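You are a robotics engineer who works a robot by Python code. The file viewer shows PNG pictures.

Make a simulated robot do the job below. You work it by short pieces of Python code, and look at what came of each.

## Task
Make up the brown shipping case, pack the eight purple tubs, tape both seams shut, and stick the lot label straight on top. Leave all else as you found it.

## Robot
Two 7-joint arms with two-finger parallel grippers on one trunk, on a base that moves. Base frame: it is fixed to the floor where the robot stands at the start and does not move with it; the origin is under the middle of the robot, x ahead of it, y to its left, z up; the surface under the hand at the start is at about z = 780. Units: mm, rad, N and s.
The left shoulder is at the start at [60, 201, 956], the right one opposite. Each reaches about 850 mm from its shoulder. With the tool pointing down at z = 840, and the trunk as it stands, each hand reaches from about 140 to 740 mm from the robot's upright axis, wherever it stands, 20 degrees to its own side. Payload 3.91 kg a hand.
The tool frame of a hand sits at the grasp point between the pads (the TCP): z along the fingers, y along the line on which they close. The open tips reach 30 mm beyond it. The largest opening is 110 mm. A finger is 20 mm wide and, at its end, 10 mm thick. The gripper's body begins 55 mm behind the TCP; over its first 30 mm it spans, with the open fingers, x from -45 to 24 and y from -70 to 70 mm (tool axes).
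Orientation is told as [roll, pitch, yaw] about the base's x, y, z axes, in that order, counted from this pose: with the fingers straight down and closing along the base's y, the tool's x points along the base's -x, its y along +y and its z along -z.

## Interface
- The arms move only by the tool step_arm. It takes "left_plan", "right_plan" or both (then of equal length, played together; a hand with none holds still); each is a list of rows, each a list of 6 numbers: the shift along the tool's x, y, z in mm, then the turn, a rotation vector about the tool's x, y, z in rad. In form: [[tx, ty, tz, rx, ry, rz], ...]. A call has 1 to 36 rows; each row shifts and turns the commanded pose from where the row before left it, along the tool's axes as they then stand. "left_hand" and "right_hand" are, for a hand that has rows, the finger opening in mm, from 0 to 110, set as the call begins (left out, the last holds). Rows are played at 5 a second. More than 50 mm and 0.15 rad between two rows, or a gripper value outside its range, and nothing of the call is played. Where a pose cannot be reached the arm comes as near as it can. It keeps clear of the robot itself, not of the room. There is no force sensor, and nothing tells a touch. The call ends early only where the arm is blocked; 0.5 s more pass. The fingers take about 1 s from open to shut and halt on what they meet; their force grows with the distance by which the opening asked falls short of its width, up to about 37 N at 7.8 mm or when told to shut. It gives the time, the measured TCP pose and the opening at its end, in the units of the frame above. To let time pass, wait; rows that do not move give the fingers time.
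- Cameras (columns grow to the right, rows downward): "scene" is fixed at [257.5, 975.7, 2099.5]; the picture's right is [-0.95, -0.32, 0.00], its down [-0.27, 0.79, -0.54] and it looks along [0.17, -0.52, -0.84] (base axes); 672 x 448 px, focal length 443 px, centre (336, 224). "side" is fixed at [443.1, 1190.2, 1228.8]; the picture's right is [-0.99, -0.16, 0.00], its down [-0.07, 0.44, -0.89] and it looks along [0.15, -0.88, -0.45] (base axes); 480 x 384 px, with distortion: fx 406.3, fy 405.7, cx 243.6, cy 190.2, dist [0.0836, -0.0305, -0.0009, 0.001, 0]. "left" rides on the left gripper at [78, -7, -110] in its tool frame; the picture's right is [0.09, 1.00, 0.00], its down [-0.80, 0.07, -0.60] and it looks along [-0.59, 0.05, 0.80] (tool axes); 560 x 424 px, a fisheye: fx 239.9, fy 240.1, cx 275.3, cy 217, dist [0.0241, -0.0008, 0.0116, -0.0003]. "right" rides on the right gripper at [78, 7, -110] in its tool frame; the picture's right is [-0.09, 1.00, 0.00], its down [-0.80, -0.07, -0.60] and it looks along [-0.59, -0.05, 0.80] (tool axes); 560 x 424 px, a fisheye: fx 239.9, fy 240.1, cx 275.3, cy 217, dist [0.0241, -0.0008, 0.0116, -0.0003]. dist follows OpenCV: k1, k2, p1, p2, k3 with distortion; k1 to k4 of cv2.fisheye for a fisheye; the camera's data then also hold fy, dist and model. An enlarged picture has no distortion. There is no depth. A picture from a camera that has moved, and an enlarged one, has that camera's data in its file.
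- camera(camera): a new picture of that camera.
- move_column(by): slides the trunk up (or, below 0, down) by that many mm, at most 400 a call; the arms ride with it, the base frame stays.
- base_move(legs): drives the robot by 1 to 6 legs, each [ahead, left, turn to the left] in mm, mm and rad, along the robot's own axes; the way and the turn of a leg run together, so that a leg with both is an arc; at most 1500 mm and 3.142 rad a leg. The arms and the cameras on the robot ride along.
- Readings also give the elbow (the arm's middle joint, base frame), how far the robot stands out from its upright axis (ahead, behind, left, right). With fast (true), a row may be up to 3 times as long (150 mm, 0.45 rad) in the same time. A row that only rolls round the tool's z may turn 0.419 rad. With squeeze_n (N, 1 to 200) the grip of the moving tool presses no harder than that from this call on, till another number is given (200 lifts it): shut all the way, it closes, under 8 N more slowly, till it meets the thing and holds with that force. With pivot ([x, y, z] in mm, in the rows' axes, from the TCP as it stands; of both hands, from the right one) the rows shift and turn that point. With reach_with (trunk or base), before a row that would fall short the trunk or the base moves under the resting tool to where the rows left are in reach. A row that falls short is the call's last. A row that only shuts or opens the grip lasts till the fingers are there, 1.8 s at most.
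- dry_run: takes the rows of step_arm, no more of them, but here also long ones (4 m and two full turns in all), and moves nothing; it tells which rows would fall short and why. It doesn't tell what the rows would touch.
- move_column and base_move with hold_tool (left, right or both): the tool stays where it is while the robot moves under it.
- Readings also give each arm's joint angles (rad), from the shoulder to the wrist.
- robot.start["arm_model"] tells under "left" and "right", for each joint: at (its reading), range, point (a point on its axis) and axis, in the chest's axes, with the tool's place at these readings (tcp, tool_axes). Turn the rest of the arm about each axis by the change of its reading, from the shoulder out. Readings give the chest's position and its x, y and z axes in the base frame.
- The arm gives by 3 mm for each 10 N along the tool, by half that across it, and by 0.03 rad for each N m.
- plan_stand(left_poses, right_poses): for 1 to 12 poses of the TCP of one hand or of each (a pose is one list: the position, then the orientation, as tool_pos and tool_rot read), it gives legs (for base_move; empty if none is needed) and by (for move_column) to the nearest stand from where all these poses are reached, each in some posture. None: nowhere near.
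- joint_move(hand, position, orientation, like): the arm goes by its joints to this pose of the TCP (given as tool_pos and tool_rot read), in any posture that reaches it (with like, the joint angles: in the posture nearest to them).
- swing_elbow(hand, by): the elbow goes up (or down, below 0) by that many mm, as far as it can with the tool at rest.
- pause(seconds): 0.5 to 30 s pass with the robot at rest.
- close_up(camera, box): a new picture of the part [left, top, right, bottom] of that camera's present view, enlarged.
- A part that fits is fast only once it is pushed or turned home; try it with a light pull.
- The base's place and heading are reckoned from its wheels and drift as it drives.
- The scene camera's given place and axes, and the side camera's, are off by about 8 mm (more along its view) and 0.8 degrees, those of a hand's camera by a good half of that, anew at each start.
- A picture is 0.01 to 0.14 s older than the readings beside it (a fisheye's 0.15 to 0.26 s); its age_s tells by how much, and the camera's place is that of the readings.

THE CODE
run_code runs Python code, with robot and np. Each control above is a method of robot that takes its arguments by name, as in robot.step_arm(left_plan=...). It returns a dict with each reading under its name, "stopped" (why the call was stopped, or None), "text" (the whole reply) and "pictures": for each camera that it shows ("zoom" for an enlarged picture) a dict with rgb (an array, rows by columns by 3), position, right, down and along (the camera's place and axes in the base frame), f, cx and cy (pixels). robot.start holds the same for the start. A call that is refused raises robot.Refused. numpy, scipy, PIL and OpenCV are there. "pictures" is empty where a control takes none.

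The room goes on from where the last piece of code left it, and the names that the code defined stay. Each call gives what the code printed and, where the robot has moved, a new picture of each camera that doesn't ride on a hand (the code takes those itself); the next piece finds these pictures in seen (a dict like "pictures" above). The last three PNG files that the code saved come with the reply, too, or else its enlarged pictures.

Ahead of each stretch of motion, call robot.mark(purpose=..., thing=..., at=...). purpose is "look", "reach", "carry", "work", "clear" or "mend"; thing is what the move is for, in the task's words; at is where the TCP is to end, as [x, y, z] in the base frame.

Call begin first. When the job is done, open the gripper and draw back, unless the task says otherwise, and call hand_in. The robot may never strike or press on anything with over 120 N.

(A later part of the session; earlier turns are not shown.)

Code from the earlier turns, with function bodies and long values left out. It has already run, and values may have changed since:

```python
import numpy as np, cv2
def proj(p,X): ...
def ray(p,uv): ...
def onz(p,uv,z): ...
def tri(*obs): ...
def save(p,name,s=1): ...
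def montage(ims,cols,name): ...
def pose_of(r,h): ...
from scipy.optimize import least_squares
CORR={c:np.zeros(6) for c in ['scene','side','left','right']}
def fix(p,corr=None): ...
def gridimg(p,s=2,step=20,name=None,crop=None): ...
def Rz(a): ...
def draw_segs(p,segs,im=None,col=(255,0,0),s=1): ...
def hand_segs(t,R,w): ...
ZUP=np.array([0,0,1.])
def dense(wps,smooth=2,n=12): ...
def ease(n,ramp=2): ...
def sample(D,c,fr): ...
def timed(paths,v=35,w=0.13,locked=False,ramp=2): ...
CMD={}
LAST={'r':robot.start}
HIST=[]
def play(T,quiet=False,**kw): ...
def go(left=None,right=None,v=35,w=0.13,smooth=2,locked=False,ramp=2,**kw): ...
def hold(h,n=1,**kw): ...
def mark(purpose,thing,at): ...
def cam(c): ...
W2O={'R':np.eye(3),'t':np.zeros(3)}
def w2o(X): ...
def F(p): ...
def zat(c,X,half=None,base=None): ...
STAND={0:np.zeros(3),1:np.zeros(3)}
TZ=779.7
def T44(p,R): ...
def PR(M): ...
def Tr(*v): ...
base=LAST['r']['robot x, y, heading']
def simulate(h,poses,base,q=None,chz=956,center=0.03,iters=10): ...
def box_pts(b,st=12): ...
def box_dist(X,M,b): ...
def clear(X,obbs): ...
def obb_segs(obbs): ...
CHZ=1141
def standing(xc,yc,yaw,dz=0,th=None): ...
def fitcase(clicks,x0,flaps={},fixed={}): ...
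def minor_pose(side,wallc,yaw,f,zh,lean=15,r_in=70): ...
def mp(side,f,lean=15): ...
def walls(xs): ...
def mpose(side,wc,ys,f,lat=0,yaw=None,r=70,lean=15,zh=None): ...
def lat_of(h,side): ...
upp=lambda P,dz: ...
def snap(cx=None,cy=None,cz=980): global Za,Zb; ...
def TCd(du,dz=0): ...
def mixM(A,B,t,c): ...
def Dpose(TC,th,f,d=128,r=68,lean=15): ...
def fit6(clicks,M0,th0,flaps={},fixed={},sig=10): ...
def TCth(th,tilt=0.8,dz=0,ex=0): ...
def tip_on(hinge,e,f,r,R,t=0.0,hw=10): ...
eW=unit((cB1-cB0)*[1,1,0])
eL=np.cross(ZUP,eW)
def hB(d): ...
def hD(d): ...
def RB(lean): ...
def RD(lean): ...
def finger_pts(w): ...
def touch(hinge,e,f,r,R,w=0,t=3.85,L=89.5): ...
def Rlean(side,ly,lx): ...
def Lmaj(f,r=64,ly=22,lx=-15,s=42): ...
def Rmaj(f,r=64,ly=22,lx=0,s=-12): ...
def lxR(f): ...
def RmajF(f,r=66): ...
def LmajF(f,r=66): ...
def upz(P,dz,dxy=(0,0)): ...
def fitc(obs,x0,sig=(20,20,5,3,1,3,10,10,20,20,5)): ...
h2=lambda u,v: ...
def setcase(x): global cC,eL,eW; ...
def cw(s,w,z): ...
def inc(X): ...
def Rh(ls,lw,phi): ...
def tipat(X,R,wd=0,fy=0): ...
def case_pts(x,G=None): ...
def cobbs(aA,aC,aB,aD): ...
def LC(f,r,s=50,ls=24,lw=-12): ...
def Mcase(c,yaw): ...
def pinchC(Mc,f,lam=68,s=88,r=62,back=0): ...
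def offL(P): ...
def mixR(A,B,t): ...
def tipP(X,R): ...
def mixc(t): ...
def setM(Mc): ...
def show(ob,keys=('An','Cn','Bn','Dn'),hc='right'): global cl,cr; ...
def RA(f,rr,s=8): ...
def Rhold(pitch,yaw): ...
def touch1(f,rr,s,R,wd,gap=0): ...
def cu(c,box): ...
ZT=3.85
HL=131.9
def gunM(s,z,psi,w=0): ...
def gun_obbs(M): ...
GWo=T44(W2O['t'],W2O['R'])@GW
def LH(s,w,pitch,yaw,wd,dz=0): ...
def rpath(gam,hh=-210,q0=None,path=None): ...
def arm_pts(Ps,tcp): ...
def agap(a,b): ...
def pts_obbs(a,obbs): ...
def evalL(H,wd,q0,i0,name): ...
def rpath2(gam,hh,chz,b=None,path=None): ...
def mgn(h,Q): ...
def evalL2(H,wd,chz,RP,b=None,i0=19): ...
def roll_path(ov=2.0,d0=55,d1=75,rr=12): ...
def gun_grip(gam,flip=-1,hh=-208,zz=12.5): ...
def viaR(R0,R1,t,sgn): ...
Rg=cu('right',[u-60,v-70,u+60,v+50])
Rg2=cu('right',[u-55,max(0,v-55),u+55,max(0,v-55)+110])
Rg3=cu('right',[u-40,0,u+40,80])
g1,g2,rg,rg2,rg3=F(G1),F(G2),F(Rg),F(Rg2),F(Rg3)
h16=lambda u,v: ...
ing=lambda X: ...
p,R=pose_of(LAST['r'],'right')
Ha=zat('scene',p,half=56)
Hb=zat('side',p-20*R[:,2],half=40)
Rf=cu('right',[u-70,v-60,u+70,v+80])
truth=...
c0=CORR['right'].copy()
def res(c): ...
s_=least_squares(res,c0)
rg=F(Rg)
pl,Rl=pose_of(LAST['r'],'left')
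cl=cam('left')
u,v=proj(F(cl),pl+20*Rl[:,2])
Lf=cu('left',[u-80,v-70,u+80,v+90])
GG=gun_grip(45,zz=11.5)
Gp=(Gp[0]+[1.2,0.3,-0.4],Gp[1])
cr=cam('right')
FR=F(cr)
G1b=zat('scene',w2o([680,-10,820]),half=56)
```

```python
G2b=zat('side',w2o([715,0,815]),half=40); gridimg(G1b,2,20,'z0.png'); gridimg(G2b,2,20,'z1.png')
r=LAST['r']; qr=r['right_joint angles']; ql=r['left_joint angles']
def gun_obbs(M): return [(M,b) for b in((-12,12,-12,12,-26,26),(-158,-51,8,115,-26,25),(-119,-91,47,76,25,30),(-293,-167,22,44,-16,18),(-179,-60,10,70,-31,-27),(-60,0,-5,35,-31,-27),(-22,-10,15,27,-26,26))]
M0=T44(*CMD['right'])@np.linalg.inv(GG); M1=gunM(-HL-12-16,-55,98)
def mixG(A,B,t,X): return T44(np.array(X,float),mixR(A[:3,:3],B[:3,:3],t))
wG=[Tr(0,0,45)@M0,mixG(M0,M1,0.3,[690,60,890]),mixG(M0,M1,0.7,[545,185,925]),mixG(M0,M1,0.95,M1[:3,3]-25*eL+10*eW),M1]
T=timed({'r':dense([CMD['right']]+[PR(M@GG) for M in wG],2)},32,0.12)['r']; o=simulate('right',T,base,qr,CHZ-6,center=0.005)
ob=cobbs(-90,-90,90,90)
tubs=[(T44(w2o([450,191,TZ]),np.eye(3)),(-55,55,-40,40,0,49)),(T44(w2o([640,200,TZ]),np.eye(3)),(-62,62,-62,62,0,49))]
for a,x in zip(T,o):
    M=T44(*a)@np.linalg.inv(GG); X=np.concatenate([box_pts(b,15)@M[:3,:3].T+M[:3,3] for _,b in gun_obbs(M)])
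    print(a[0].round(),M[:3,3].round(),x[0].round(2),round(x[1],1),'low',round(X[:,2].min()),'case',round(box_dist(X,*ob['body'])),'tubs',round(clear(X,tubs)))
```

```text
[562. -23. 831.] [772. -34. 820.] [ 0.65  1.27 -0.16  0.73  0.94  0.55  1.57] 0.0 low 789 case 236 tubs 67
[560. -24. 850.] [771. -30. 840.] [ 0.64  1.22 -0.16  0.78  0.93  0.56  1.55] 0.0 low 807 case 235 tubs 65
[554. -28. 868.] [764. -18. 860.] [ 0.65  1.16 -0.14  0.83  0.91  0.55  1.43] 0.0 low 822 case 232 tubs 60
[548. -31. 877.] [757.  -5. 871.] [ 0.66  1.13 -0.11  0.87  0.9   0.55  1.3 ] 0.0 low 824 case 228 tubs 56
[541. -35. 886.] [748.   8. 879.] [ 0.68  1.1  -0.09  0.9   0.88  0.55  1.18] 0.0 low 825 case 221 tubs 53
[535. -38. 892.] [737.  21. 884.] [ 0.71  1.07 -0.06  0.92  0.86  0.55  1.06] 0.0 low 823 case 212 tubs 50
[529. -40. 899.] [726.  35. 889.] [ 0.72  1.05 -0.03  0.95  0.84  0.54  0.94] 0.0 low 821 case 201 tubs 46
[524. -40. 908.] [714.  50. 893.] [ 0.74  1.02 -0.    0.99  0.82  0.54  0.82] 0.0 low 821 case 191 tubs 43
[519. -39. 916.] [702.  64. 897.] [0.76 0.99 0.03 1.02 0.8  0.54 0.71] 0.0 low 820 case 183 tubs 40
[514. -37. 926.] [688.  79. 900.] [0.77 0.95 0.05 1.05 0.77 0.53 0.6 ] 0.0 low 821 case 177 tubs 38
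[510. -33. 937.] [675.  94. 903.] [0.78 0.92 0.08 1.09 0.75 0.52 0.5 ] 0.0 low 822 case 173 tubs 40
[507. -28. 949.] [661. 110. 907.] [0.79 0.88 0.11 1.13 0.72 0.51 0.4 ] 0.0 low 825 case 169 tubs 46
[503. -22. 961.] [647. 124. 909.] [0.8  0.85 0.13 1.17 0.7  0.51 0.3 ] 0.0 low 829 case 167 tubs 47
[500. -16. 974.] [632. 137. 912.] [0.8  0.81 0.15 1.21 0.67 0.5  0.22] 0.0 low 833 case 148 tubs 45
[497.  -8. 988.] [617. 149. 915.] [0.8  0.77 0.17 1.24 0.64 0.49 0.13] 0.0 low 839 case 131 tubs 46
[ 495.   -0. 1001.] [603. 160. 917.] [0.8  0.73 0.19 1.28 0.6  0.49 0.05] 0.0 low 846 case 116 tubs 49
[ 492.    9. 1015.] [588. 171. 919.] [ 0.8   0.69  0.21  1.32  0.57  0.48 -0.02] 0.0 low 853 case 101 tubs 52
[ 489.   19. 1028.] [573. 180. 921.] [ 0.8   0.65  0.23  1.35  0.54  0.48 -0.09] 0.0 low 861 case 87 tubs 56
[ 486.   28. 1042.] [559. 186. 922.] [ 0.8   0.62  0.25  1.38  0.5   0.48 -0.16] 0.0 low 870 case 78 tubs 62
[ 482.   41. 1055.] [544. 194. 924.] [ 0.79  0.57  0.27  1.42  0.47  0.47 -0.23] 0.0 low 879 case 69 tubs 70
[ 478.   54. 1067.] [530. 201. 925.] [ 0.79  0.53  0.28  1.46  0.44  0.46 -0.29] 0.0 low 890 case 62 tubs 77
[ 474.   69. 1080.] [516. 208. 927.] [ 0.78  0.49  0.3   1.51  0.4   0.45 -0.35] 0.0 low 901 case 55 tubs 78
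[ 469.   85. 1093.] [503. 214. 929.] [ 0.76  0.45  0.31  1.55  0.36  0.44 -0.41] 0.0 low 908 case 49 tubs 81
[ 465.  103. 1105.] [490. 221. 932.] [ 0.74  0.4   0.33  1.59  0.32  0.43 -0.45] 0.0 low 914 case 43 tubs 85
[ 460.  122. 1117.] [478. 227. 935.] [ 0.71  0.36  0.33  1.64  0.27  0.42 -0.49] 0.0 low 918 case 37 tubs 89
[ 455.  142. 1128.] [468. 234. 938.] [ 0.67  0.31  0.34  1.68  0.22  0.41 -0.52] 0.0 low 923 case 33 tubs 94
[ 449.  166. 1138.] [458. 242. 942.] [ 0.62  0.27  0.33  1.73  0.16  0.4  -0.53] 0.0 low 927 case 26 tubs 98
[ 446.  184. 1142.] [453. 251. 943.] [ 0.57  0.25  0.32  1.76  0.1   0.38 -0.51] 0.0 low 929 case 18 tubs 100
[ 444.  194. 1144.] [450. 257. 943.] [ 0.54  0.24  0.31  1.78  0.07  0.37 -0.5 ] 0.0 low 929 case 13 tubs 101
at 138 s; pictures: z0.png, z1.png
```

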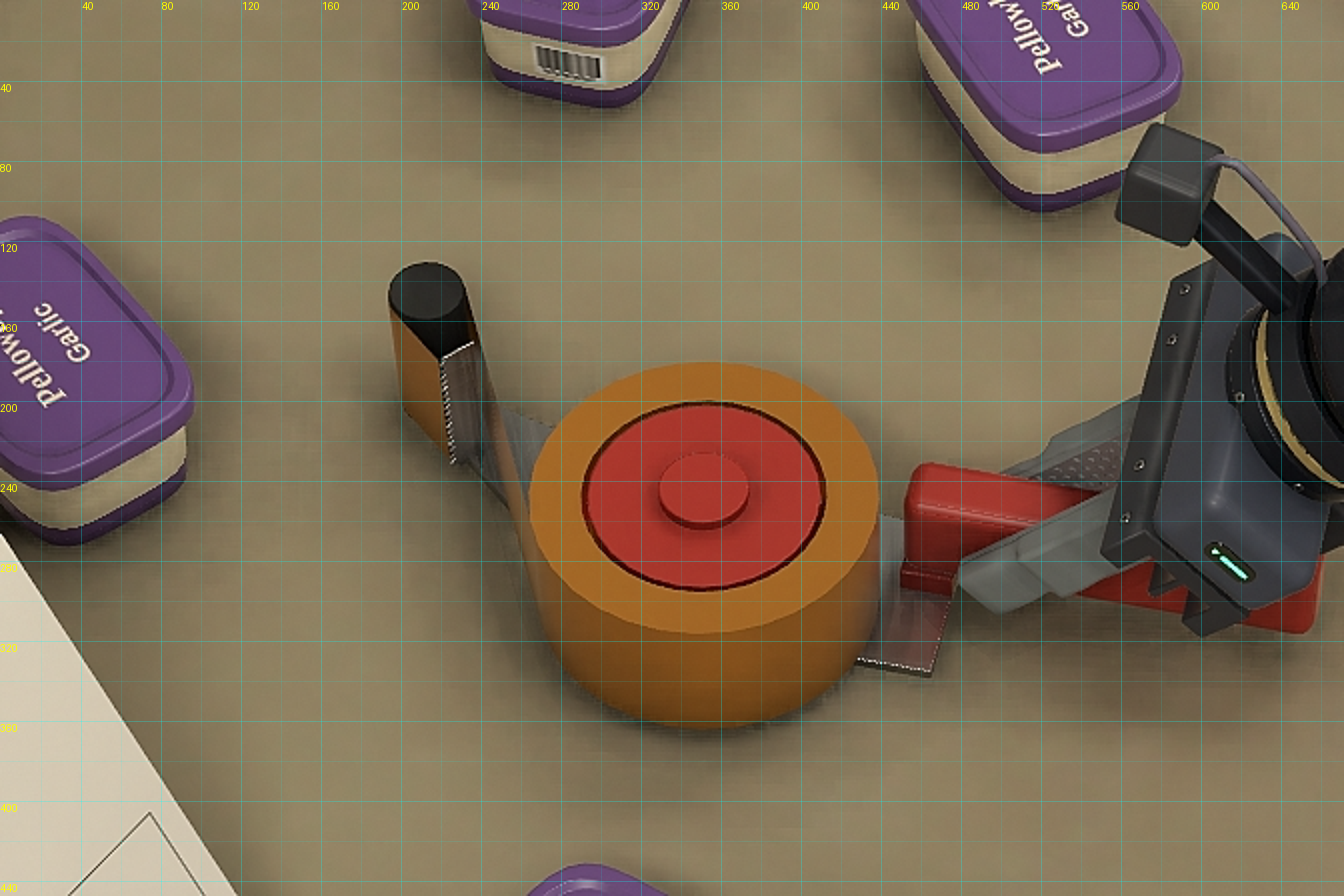

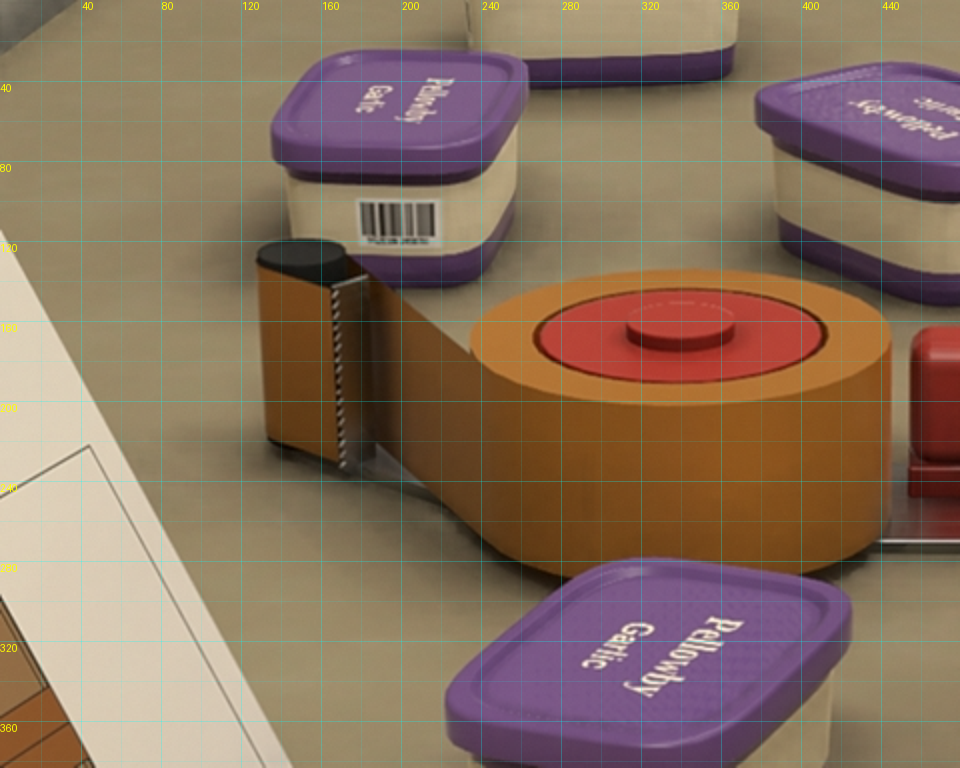

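```python
GPT={'knob':np.array([-105.1,61.6,28.7]),'blade':np.array([-12.1,26.6,25.5]),'broot':np.array([-20.3,17.7,25.7]),'roller':np.array([-0.6,0.6,26.1])}
for k in GPT: GPT[k]=GPT[k]-[-0.6,0.6,0]
a1,a2=F(G1b),F(G2b)
Xr,_=tri((a1,h2(426.5,291)),(a2,h2(301,253))); Xk,_=tri((a1,h2(703.5,488)),(a2,h2(680,320)))
d1=Xk-Xr; yw=np.arctan2(d1[1],d1[0])-np.arctan2(GPT['knob'][1],GPT['knob'][0]); Mg=T44(Xr-[0,0,26.1],Rz(yw))
GHOME=Mg.copy(); GGm=np.linalg.inv(Mg)@T44(*pose_of(r,'right')); print(Mg,GGm)
cr0=cam('right'); Kn0=cu('right',[150,0,320,170])
GG=GGm
M0=T44(*CMD['right'])@np.linalg.inv(GG); M1=gunM(-HL-12-20,-55,98)
wG=[Tr(0,0,55)@M0,mixG(M0,M1,0.3,[690,60,905]),mixG(M0,M1,0.7,[545,182,930]),mixG(M0,M1,0.95,M1[:3,3]-22*eL+10*eW),M1]
mark('carry','tape gun to the end of the bottom seam',(M1@GG)[:3,3])
r=go(right=[PR(M@GG) for M in wG],v=34,w=0.135,smooth=2)
Kn1=cu('right',[150,0,320,170]); cr=cam('right')
montage([save(Kn0,'a.png'),save(Kn1,'a.png')],2,'z0.png'); save(cr,'z1.png',1.5)
Ga=zat('scene',cw(-170,0,40),half=70); draw_segs(F(Ga),obb_segs(gun_obbs(T44(*pose_of(r,'right'))@np.linalg.inv(GG))),s=2).save('z2.png')
```

```text
[[  0.993  -0.115   0.    769.81 ]
 [  0.115   0.993   0.    -28.8  ]
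 [  0.      0.      1.    810.266]
 [  0.      0.      0.      1.   ]] [[   0.709   -0.008    0.705 -207.521]
 [  -0.007   -1.      -0.004   31.851]
 [   0.705   -0.002   -0.709   10.034]
 [   0.       0.       0.       1.   ]]
left pos [ 418.3  531.9 1020.1] err [ 2.7 -5.   3.5] rot err [-0.012 -0.006  0.001] w 59.6 q [ 0.69  1.1   0.99  1.9  -0.64  0.09 -0.83] elbow [ 192.  958. 1216.]
right pos [ 444.1  193.  1143.3] err [-1.7  1.3 -0.6] rot err [ 0.003 -0.002 -0.   ] w 21.9 q [ 0.56  0.24  0.33  1.78  0.09  0.36 -0.51] elbow [  23.  169. 1432.]
t 143.9 base [-98.5, 525.2, -0.007] chest [-100.8, 524.3, 1135.6]
at 144 s; pictures: scene, side, z0.png, z1.png, z2.png
```

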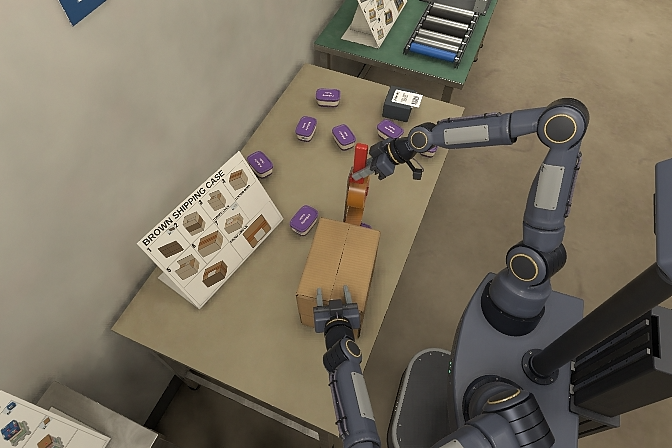

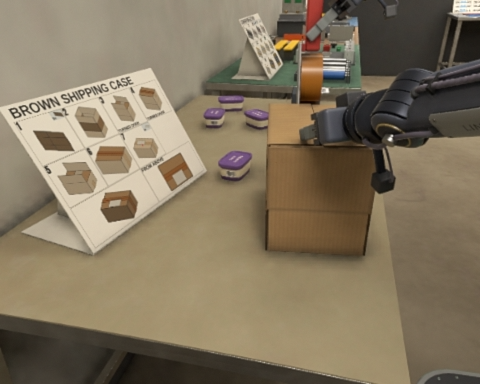

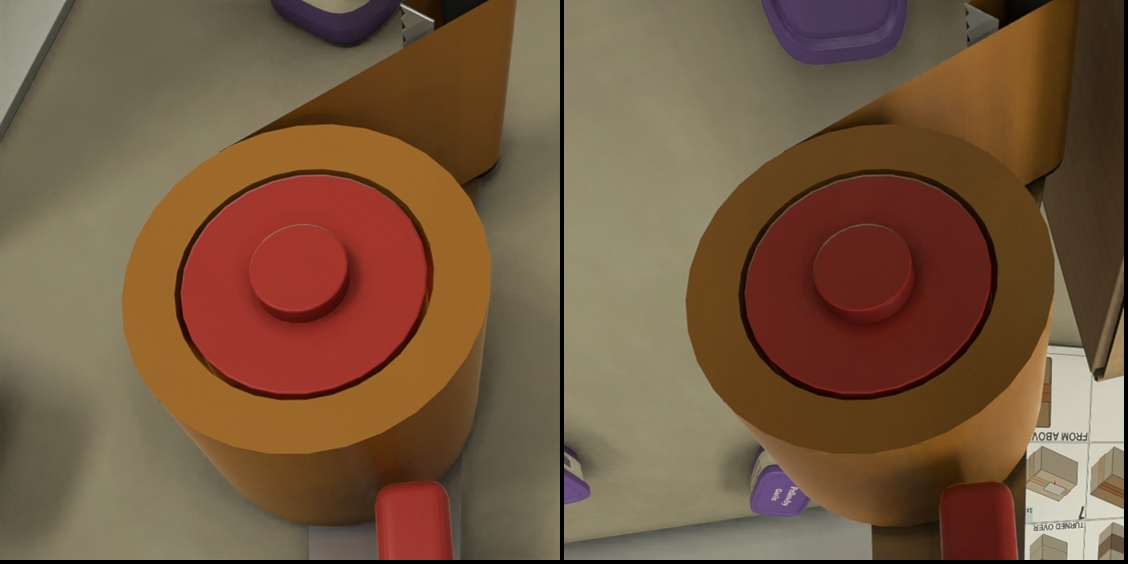

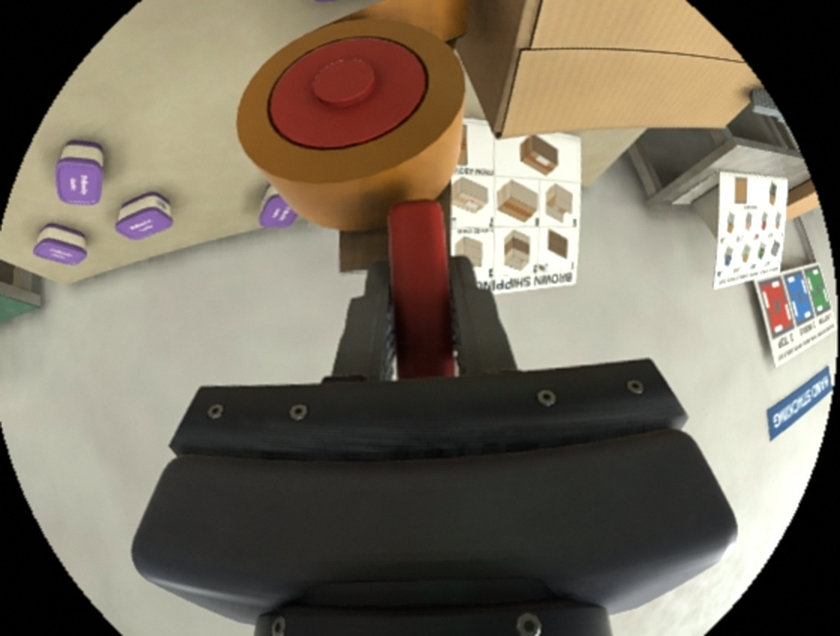

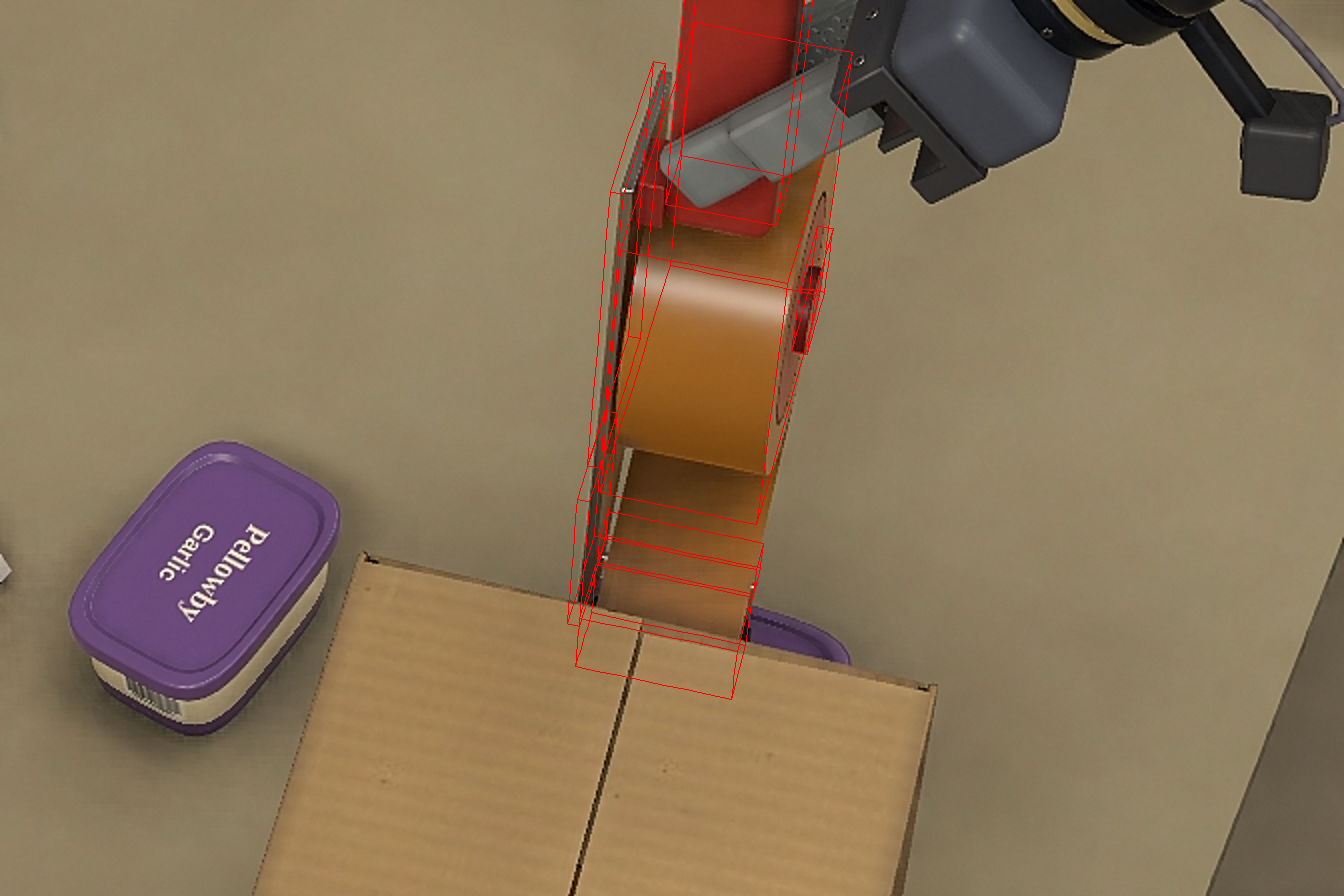

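```python
Rd=cu('right',[275,0,385,110]); gridimg(Rd,2,20,'z0.png')
Sd=zat('scene',cw(-130,0,0),half=56); gridimg(Sd,2,20,'z1.png')
Se=zat('side',cw(-130,0,30),half=45); gridimg(Se,2,20,'z2.png')
```

```text
at 144 s; pictures: z0.png, z1.png, z2.png
```

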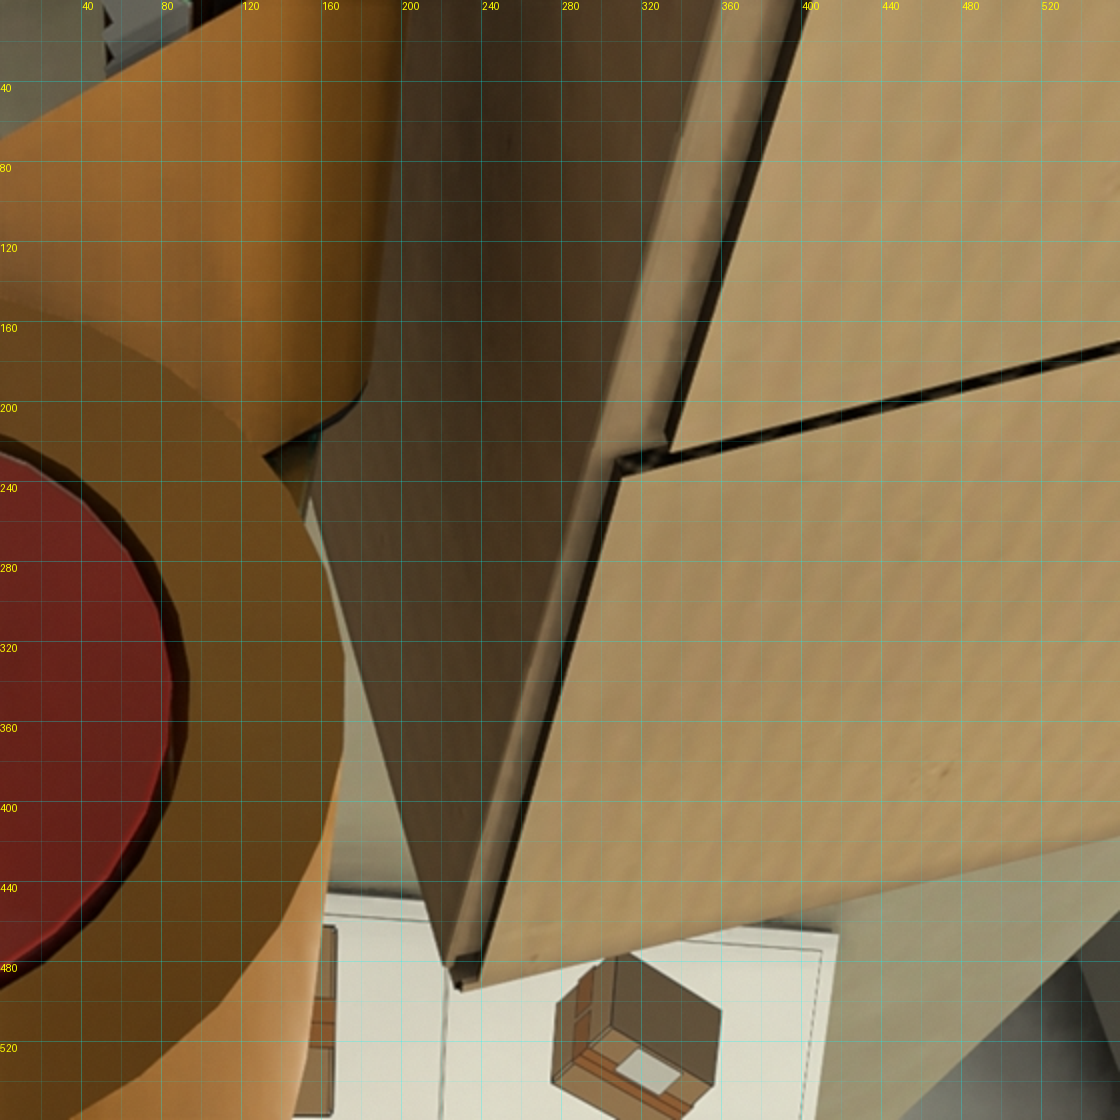

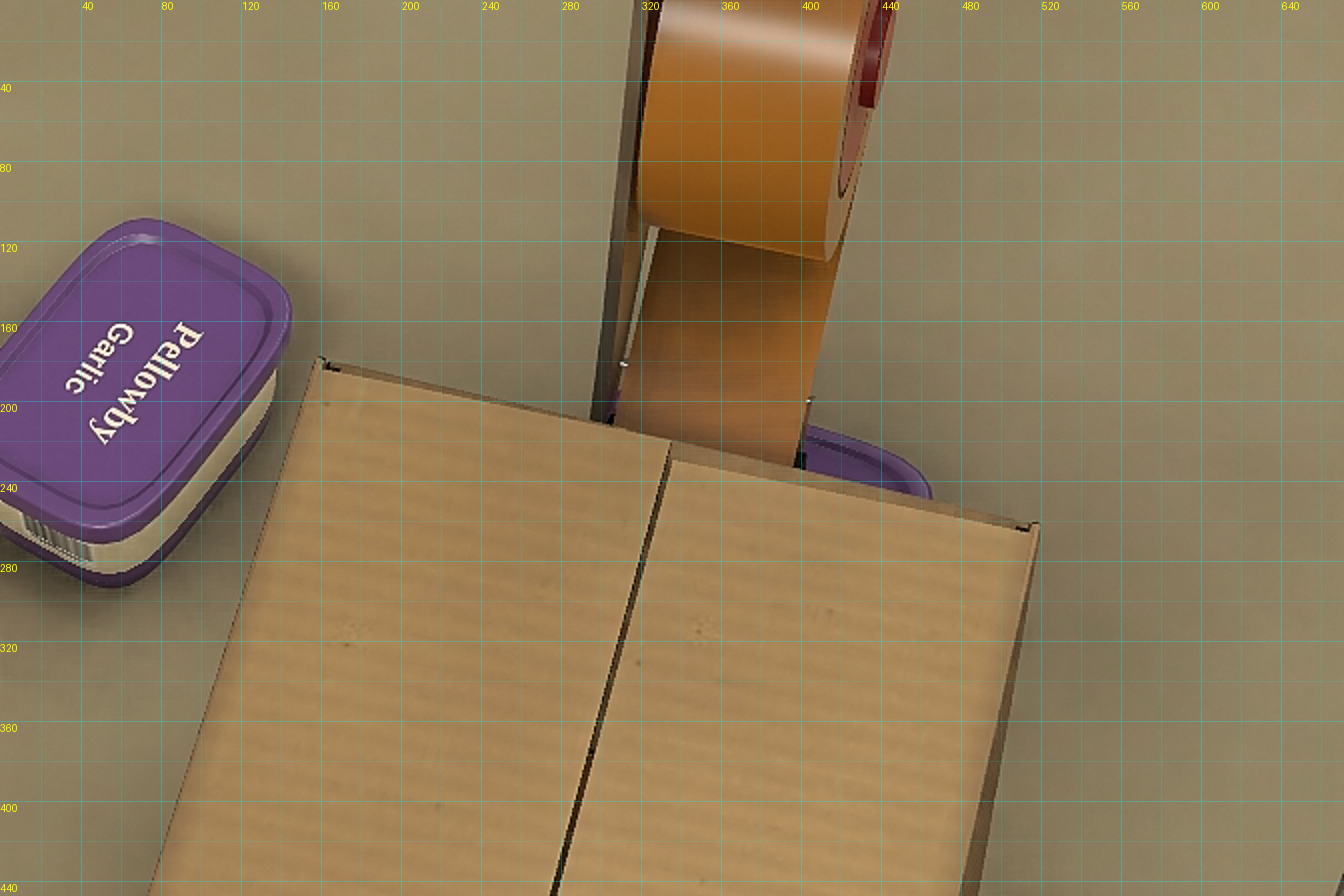

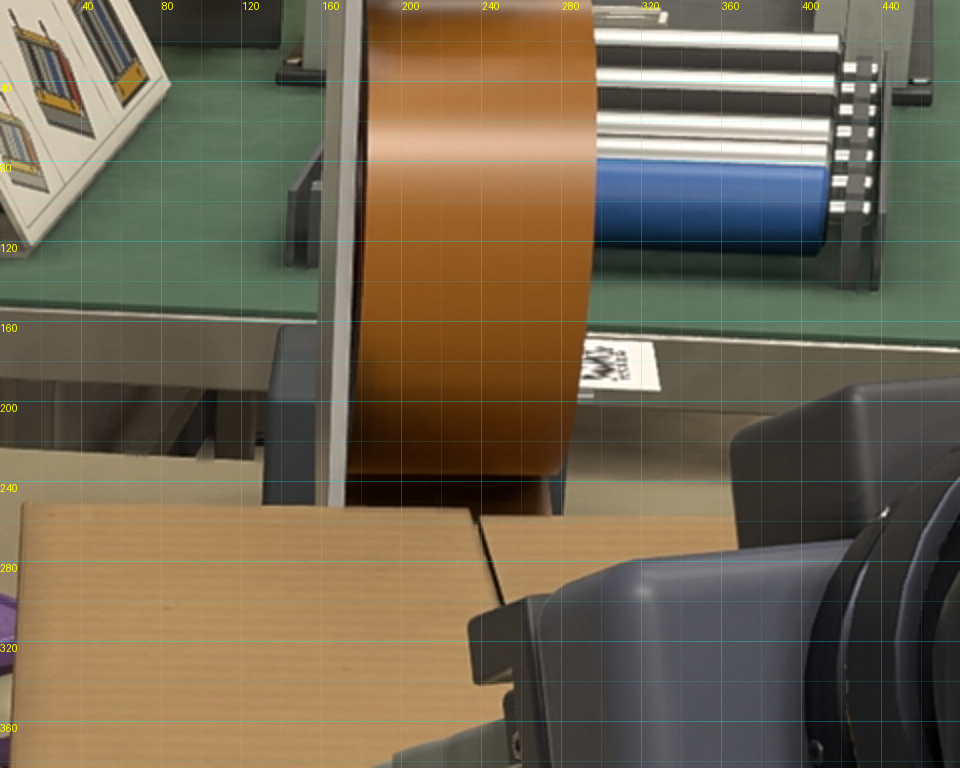

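```python
rd,sd,se=F(Rd),F(Sd),F(Se)
pts={'far tip D':[(rd,(311,238)),(sd,(335,221)),(se,(234,254))],'near tip D':[(rd,(335,225)),(sd,(337,229)),(se,(239,257.5))],'A hinge D':[(rd,(229,493)),(sd,(160,178)),(se,(12,252))]}
for k,o in pts.items():
    X,e=tri(*o); print(k,inc(X).round(1),e)
    X,e=tri(*o[1:]); print('    fixed',inc(X).round(1),e)
# D wall's outer top edge in the hand camera, on the plane z = top-6
for uv in((357,0),(300,200),(262,330),(223,480)): print(inc(onz(rd,uv,cC[2]-2)).round(1))
print('scene wall top',[inc(onz(sd,uv,cC[2]-0.5)).round(1) for uv in((170,181),(335,219.5),(508,260))])
Mg=T44(*pose_of(r,'right'))@np.linalg.inv(GG); print('roller',inc(Mg[:3,3]),'axis',inc(cC+Mg[:3,2]))
# roller silhouette towards the wall in the hand camera
for uv in((203,0),(185,180)):
    o,d=ray(rd,uv); Mi=np.linalg.inv(Mg); o=(Mi@np.append(o,1))[:3]; d=Mi[:3,:3]@d; t=-(o[:2]@d[:2])/(d[:2]@d[:2]); print('silhouette',(o+t*d).round(1),np.linalg.norm((o+t*d)[:2]).round(1))
S2=zat('scene',cw(125,0,0),half=56); gridimg(S2,2,20,'z0.png')
```

```text
far tip D [-133.     1.3    1.9] [2.2, 2.2, 1.2]
    fixed [-129.4    0.6    3.6] [0.2, 0.2]
near tip D [-127.9   -0.6    2.1] [1.9, 1.8, 0.8]
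    fixed [-125.3   -1.3    3.2] [0.3, 0.3]
A hinge D [-137.    92.4    1. ] [1.6, 1.7, 0.5]
    fixed [-134.5   91.7    2. ] [0.3, 0.3]
[-136.9  -36.9   -2. ]
[-138.1   -3.4   -2. ]
[-139.6   29.6   -2. ]
[-140.4   89.8   -2. ]
scene wall top [array([-135.5,   86.6,   -0.5]), array([-132.9,    1.1,   -0.5]), array([-130.1,  -87. ,   -0.5])]
roller [-161.916   -1.207  -51.573] axis [ 0.    -1.    -0.002]
silhouette [-1.6 -9.2 14.2] 9.3
silhouette [ -1.6  -9.3 -22.1] 9.4
at 144 s; pictures: z0.png
```

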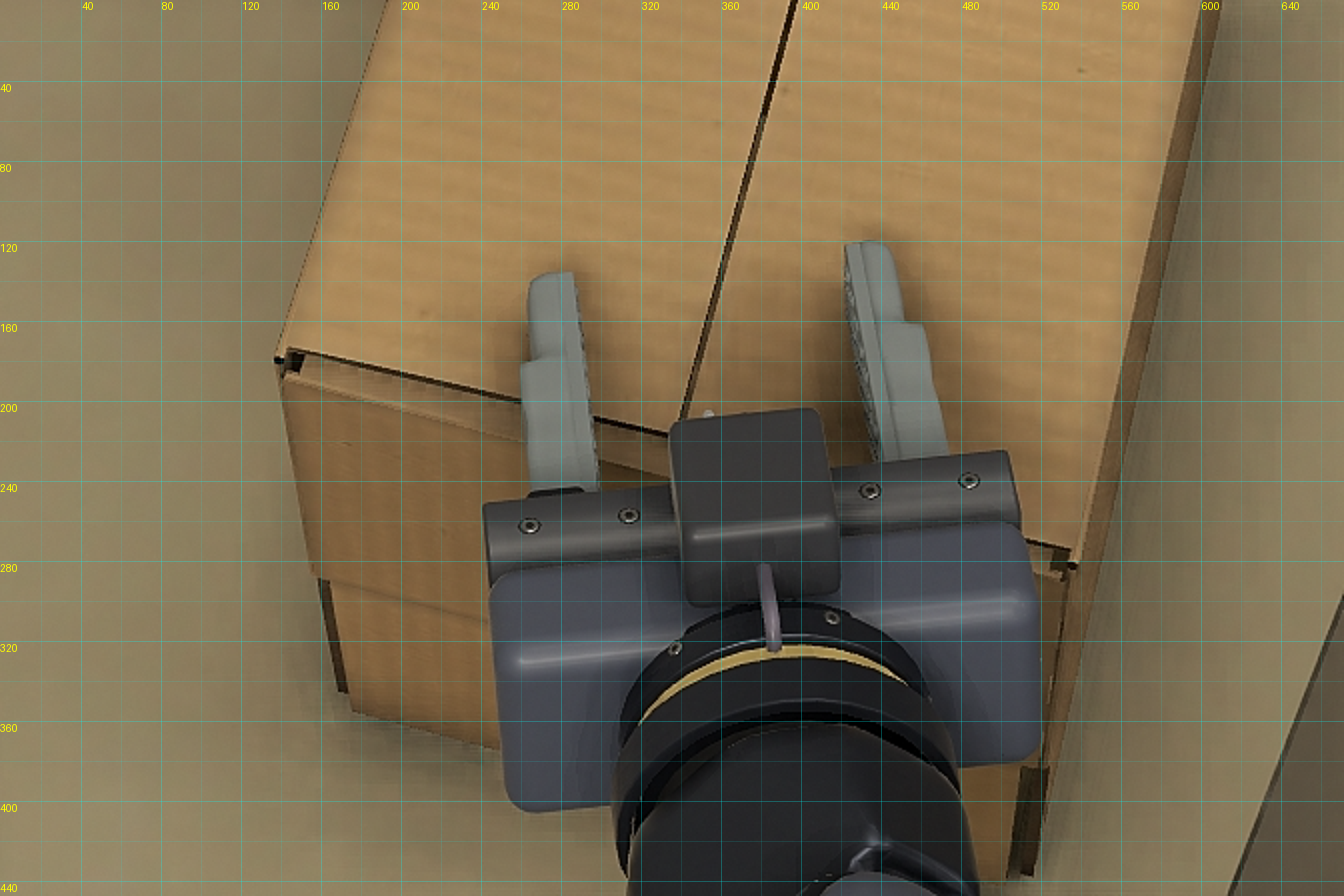

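```python
def gunM(s,z,psi,w=0,yaw=0):
    a=np.radians(psi); Y=Rz(np.radians(yaw)); h=-(Y@eL*np.cos(a)+ZUP*np.sin(a)); g=-Y@eL*np.sin(a)+ZUP*np.cos(a)
    return T44(cw(s,w,ZT+z),np.stack([h,g,np.cross(h,g)],1))
def rollpt(cs,cz,a,psi,Fn,rad=0,w=0,yaw=0):
    """surface point (cs,cz)+rad*n with normal angle a (180: right wall, 90: top, 0: left wall), pressed with Fn"""
    n=np.array([np.cos(np.radians(a)),np.sin(np.radians(a))]); p_=np.radians(psi)
    rv_=208*np.array([np.cos(p_),np.sin(p_)])+32*np.array([-np.sin(p_),np.cos(p_)]); lev=abs(rv_[0]*n[1]-rv_[1]*n[0])/1000
    ov=Fn*(0.22+30*lev**2) if Fn>=0 else Fn
    c=np.array([cs,cz])+(rad+12-ov)*n
    return gunM(c[0],c[1],psi,w,yaw)
SD,SB=-133.0,131.0; W0=0.8
def seg_start(Fw=5.5,Ft=7):
    P=[rollpt(SD,-55,180,98,Fw,w=W0,yaw=-1.6),rollpt(SD,-30,180,97,Fw,w=W0,yaw=-1.6)]
    for a,ps in((180,96),(157,94),(135,92),(112,89),(90,86)): P.append(rollpt(SD+6,-6,a,ps,Fw+(Ft-Fw)*(180-a)/90,6,w=W0,yaw=-1.6+0.9*(180-a)/90))
    P+=[rollpt(s,0,90,ps,Ft,w=W0,yaw=-0.5) for s,ps in((-100,79),(-70,73))]
    return P
P=seg_start(); print([inc(M[:3,3]).round(1).tolist() for M in P])
W=[PR(M@GG) for M in P]
T1=timed({'r':dense([CMD['right'],W[0]],0)},9,0.1,ramp=1)['r']
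Dn=dense(W,0,6); cst=np.array([max(np.linalg.norm((T44(*b)@np.linalg.inv(GG))[:3,3]-(T44(*a)@np.linalg.inv(GG))[:3,3])/(6 if 6<=i<36 else 10),1e-6) for i,(a,b) in enumerate(zip(Dn[:-1],Dn[1:]))])
n=int(np.ceil(cst.sum()))+2; T2=sample(Dn,cst,ease(n,1)[0]); print(len(T1),len(T2))
mark('work','tape the bottom seam',W[-1][0])
r=play({'right':T1+[T1[-1]]+T2})
def gshow(X,half=70):
    global Ga,Gb,cr
    Ga=zat('scene',X,half=half); save(Ga,'z0.png',2); Gb=zat('side',X,half=60); save(Gb,'z1.png',1.5); cr=cam('right'); save(cr,'z2.png',1.5)
    Mg=T44(*pose_of(LAST['r'],'right'))@np.linalg.inv(GG); print('roller',inc(Mg[:3,3]).round(1))
gshow(cw(-90,0,30))
```

```text
[[-137.1, 0.8, -51.1], [-137.0, 0.8, -26.1], [-137.0, 0.8, -2.1], [-137.6, 0.8, 2.4], [-136.9, 0.8, 7.7], [-133.0, 0.8, 12.7], [-127.0, 0.8, 14.2], [-100.0, 0.8, 14.3], [-70.0, 0.8, 14.1]]
5 18
left pos [ 418.2  534.1 1025.5] err [ 2.6 -2.8  8.9] rot err [-0.03   0.001  0.005] w 59.6 q [ 0.71  1.11  1.02  1.9  -0.63  0.11 -0.83] elbow [ 193.  962. 1211.]
right pos [ 428.9  374.1 1216. ] err [-1.9 -1.7  0.1] rot err [-0.068 -0.012 -0.006] w 26.9 q [-0.36  0.27  0.13  1.83 -1.26  0.85  0.9 ] elbow [  41.  241. 1455.]
t 149.0 base [-98.5, 525.2, -0.007] chest [-100.9, 525.1, 1136.8]
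roller [-85.7  -0.3  16.9]
at 149 s; pictures: scene, side, z0.png, z1.png, z2.png
```

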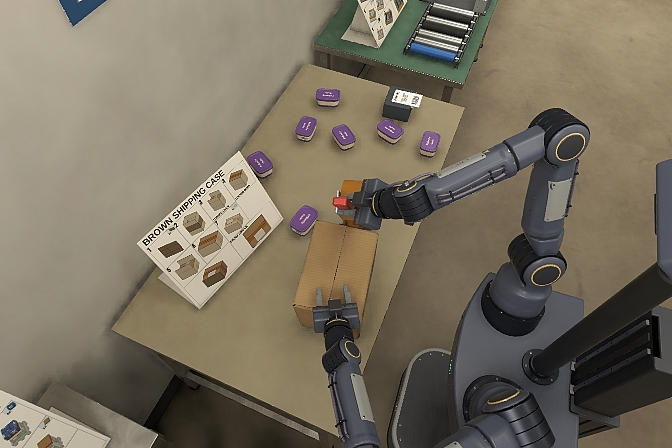

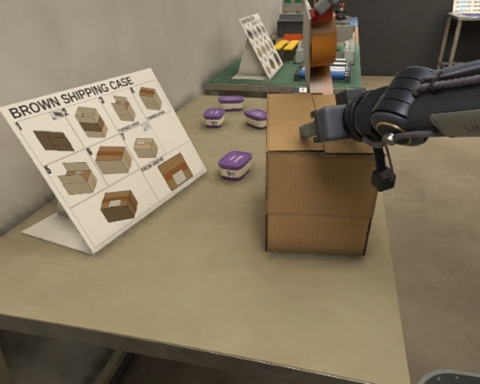

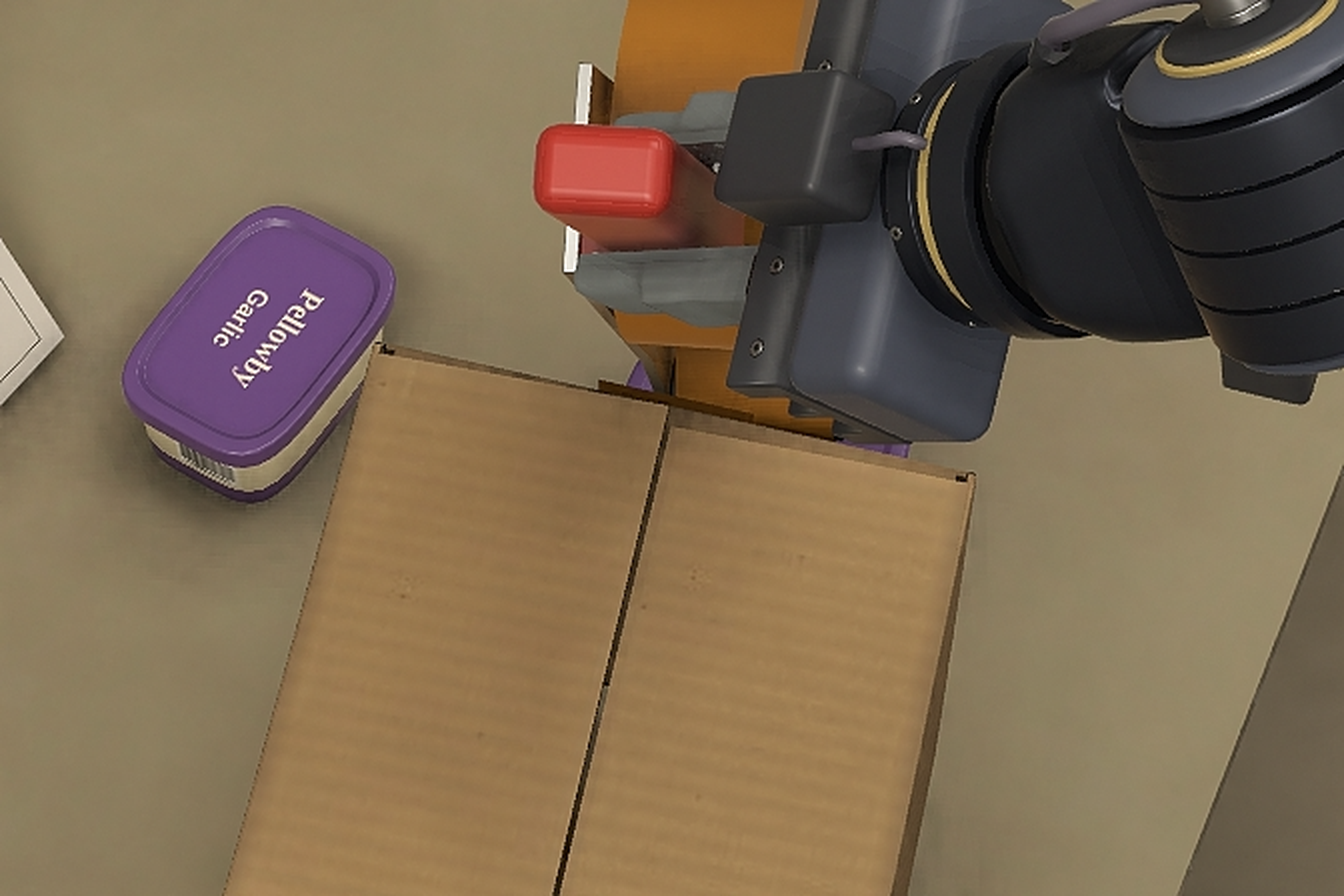

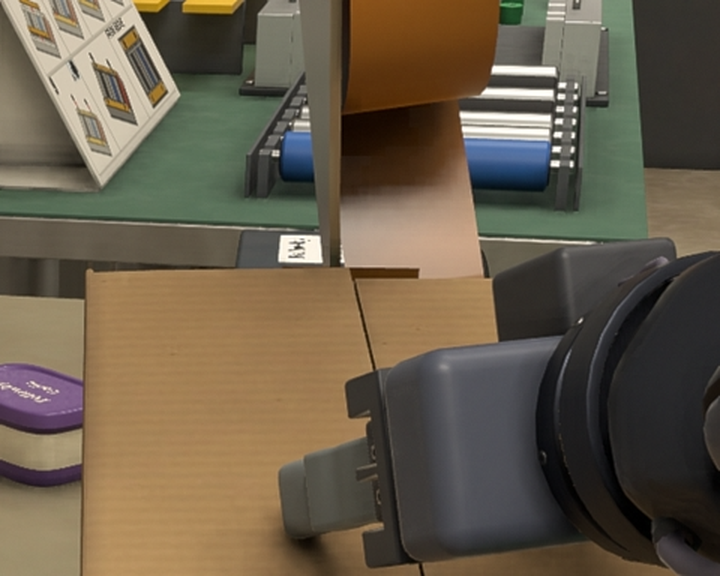

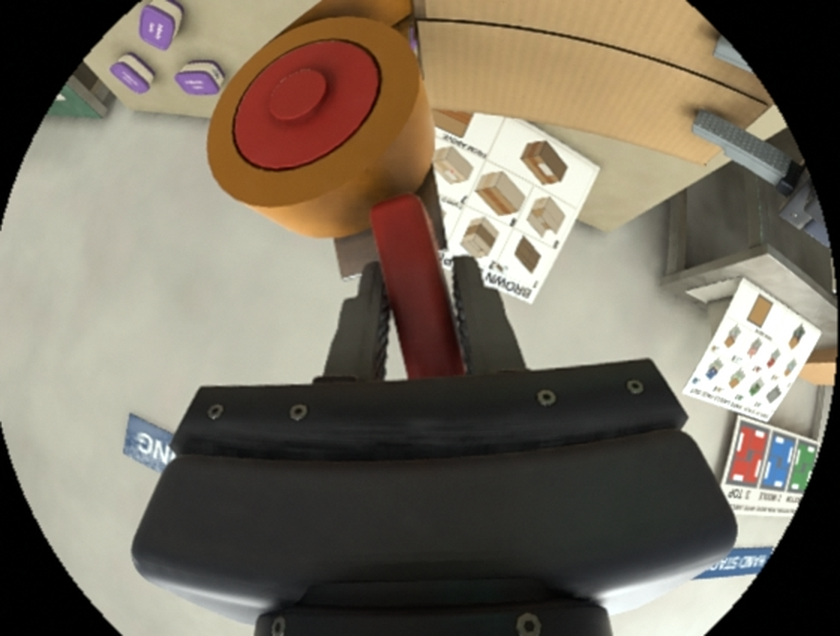

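```python
Sd=zat('scene',cw(-125,0,20),half=56); gridimg(Sd,2,20,'z0.png')
Se=zat('side',cw(-125,0,40),half=45); gridimg(Se,2,20,'z1.png')
Rd=cu('right',[200,0,320,120]); gridimg(Rd,2,20,'z2.png')
for h_ in HIST[-2:]: print({k:(v[1][0]-v[0][0]).round(1) for k,v in h_.items()})
```

```text
{'right': array([-1.7,  1.3, -0.6])}
{'right': array([-1.9, -1.7,  0.1])}
at 149 s; pictures: z0.png, z1.png, z2.png
```

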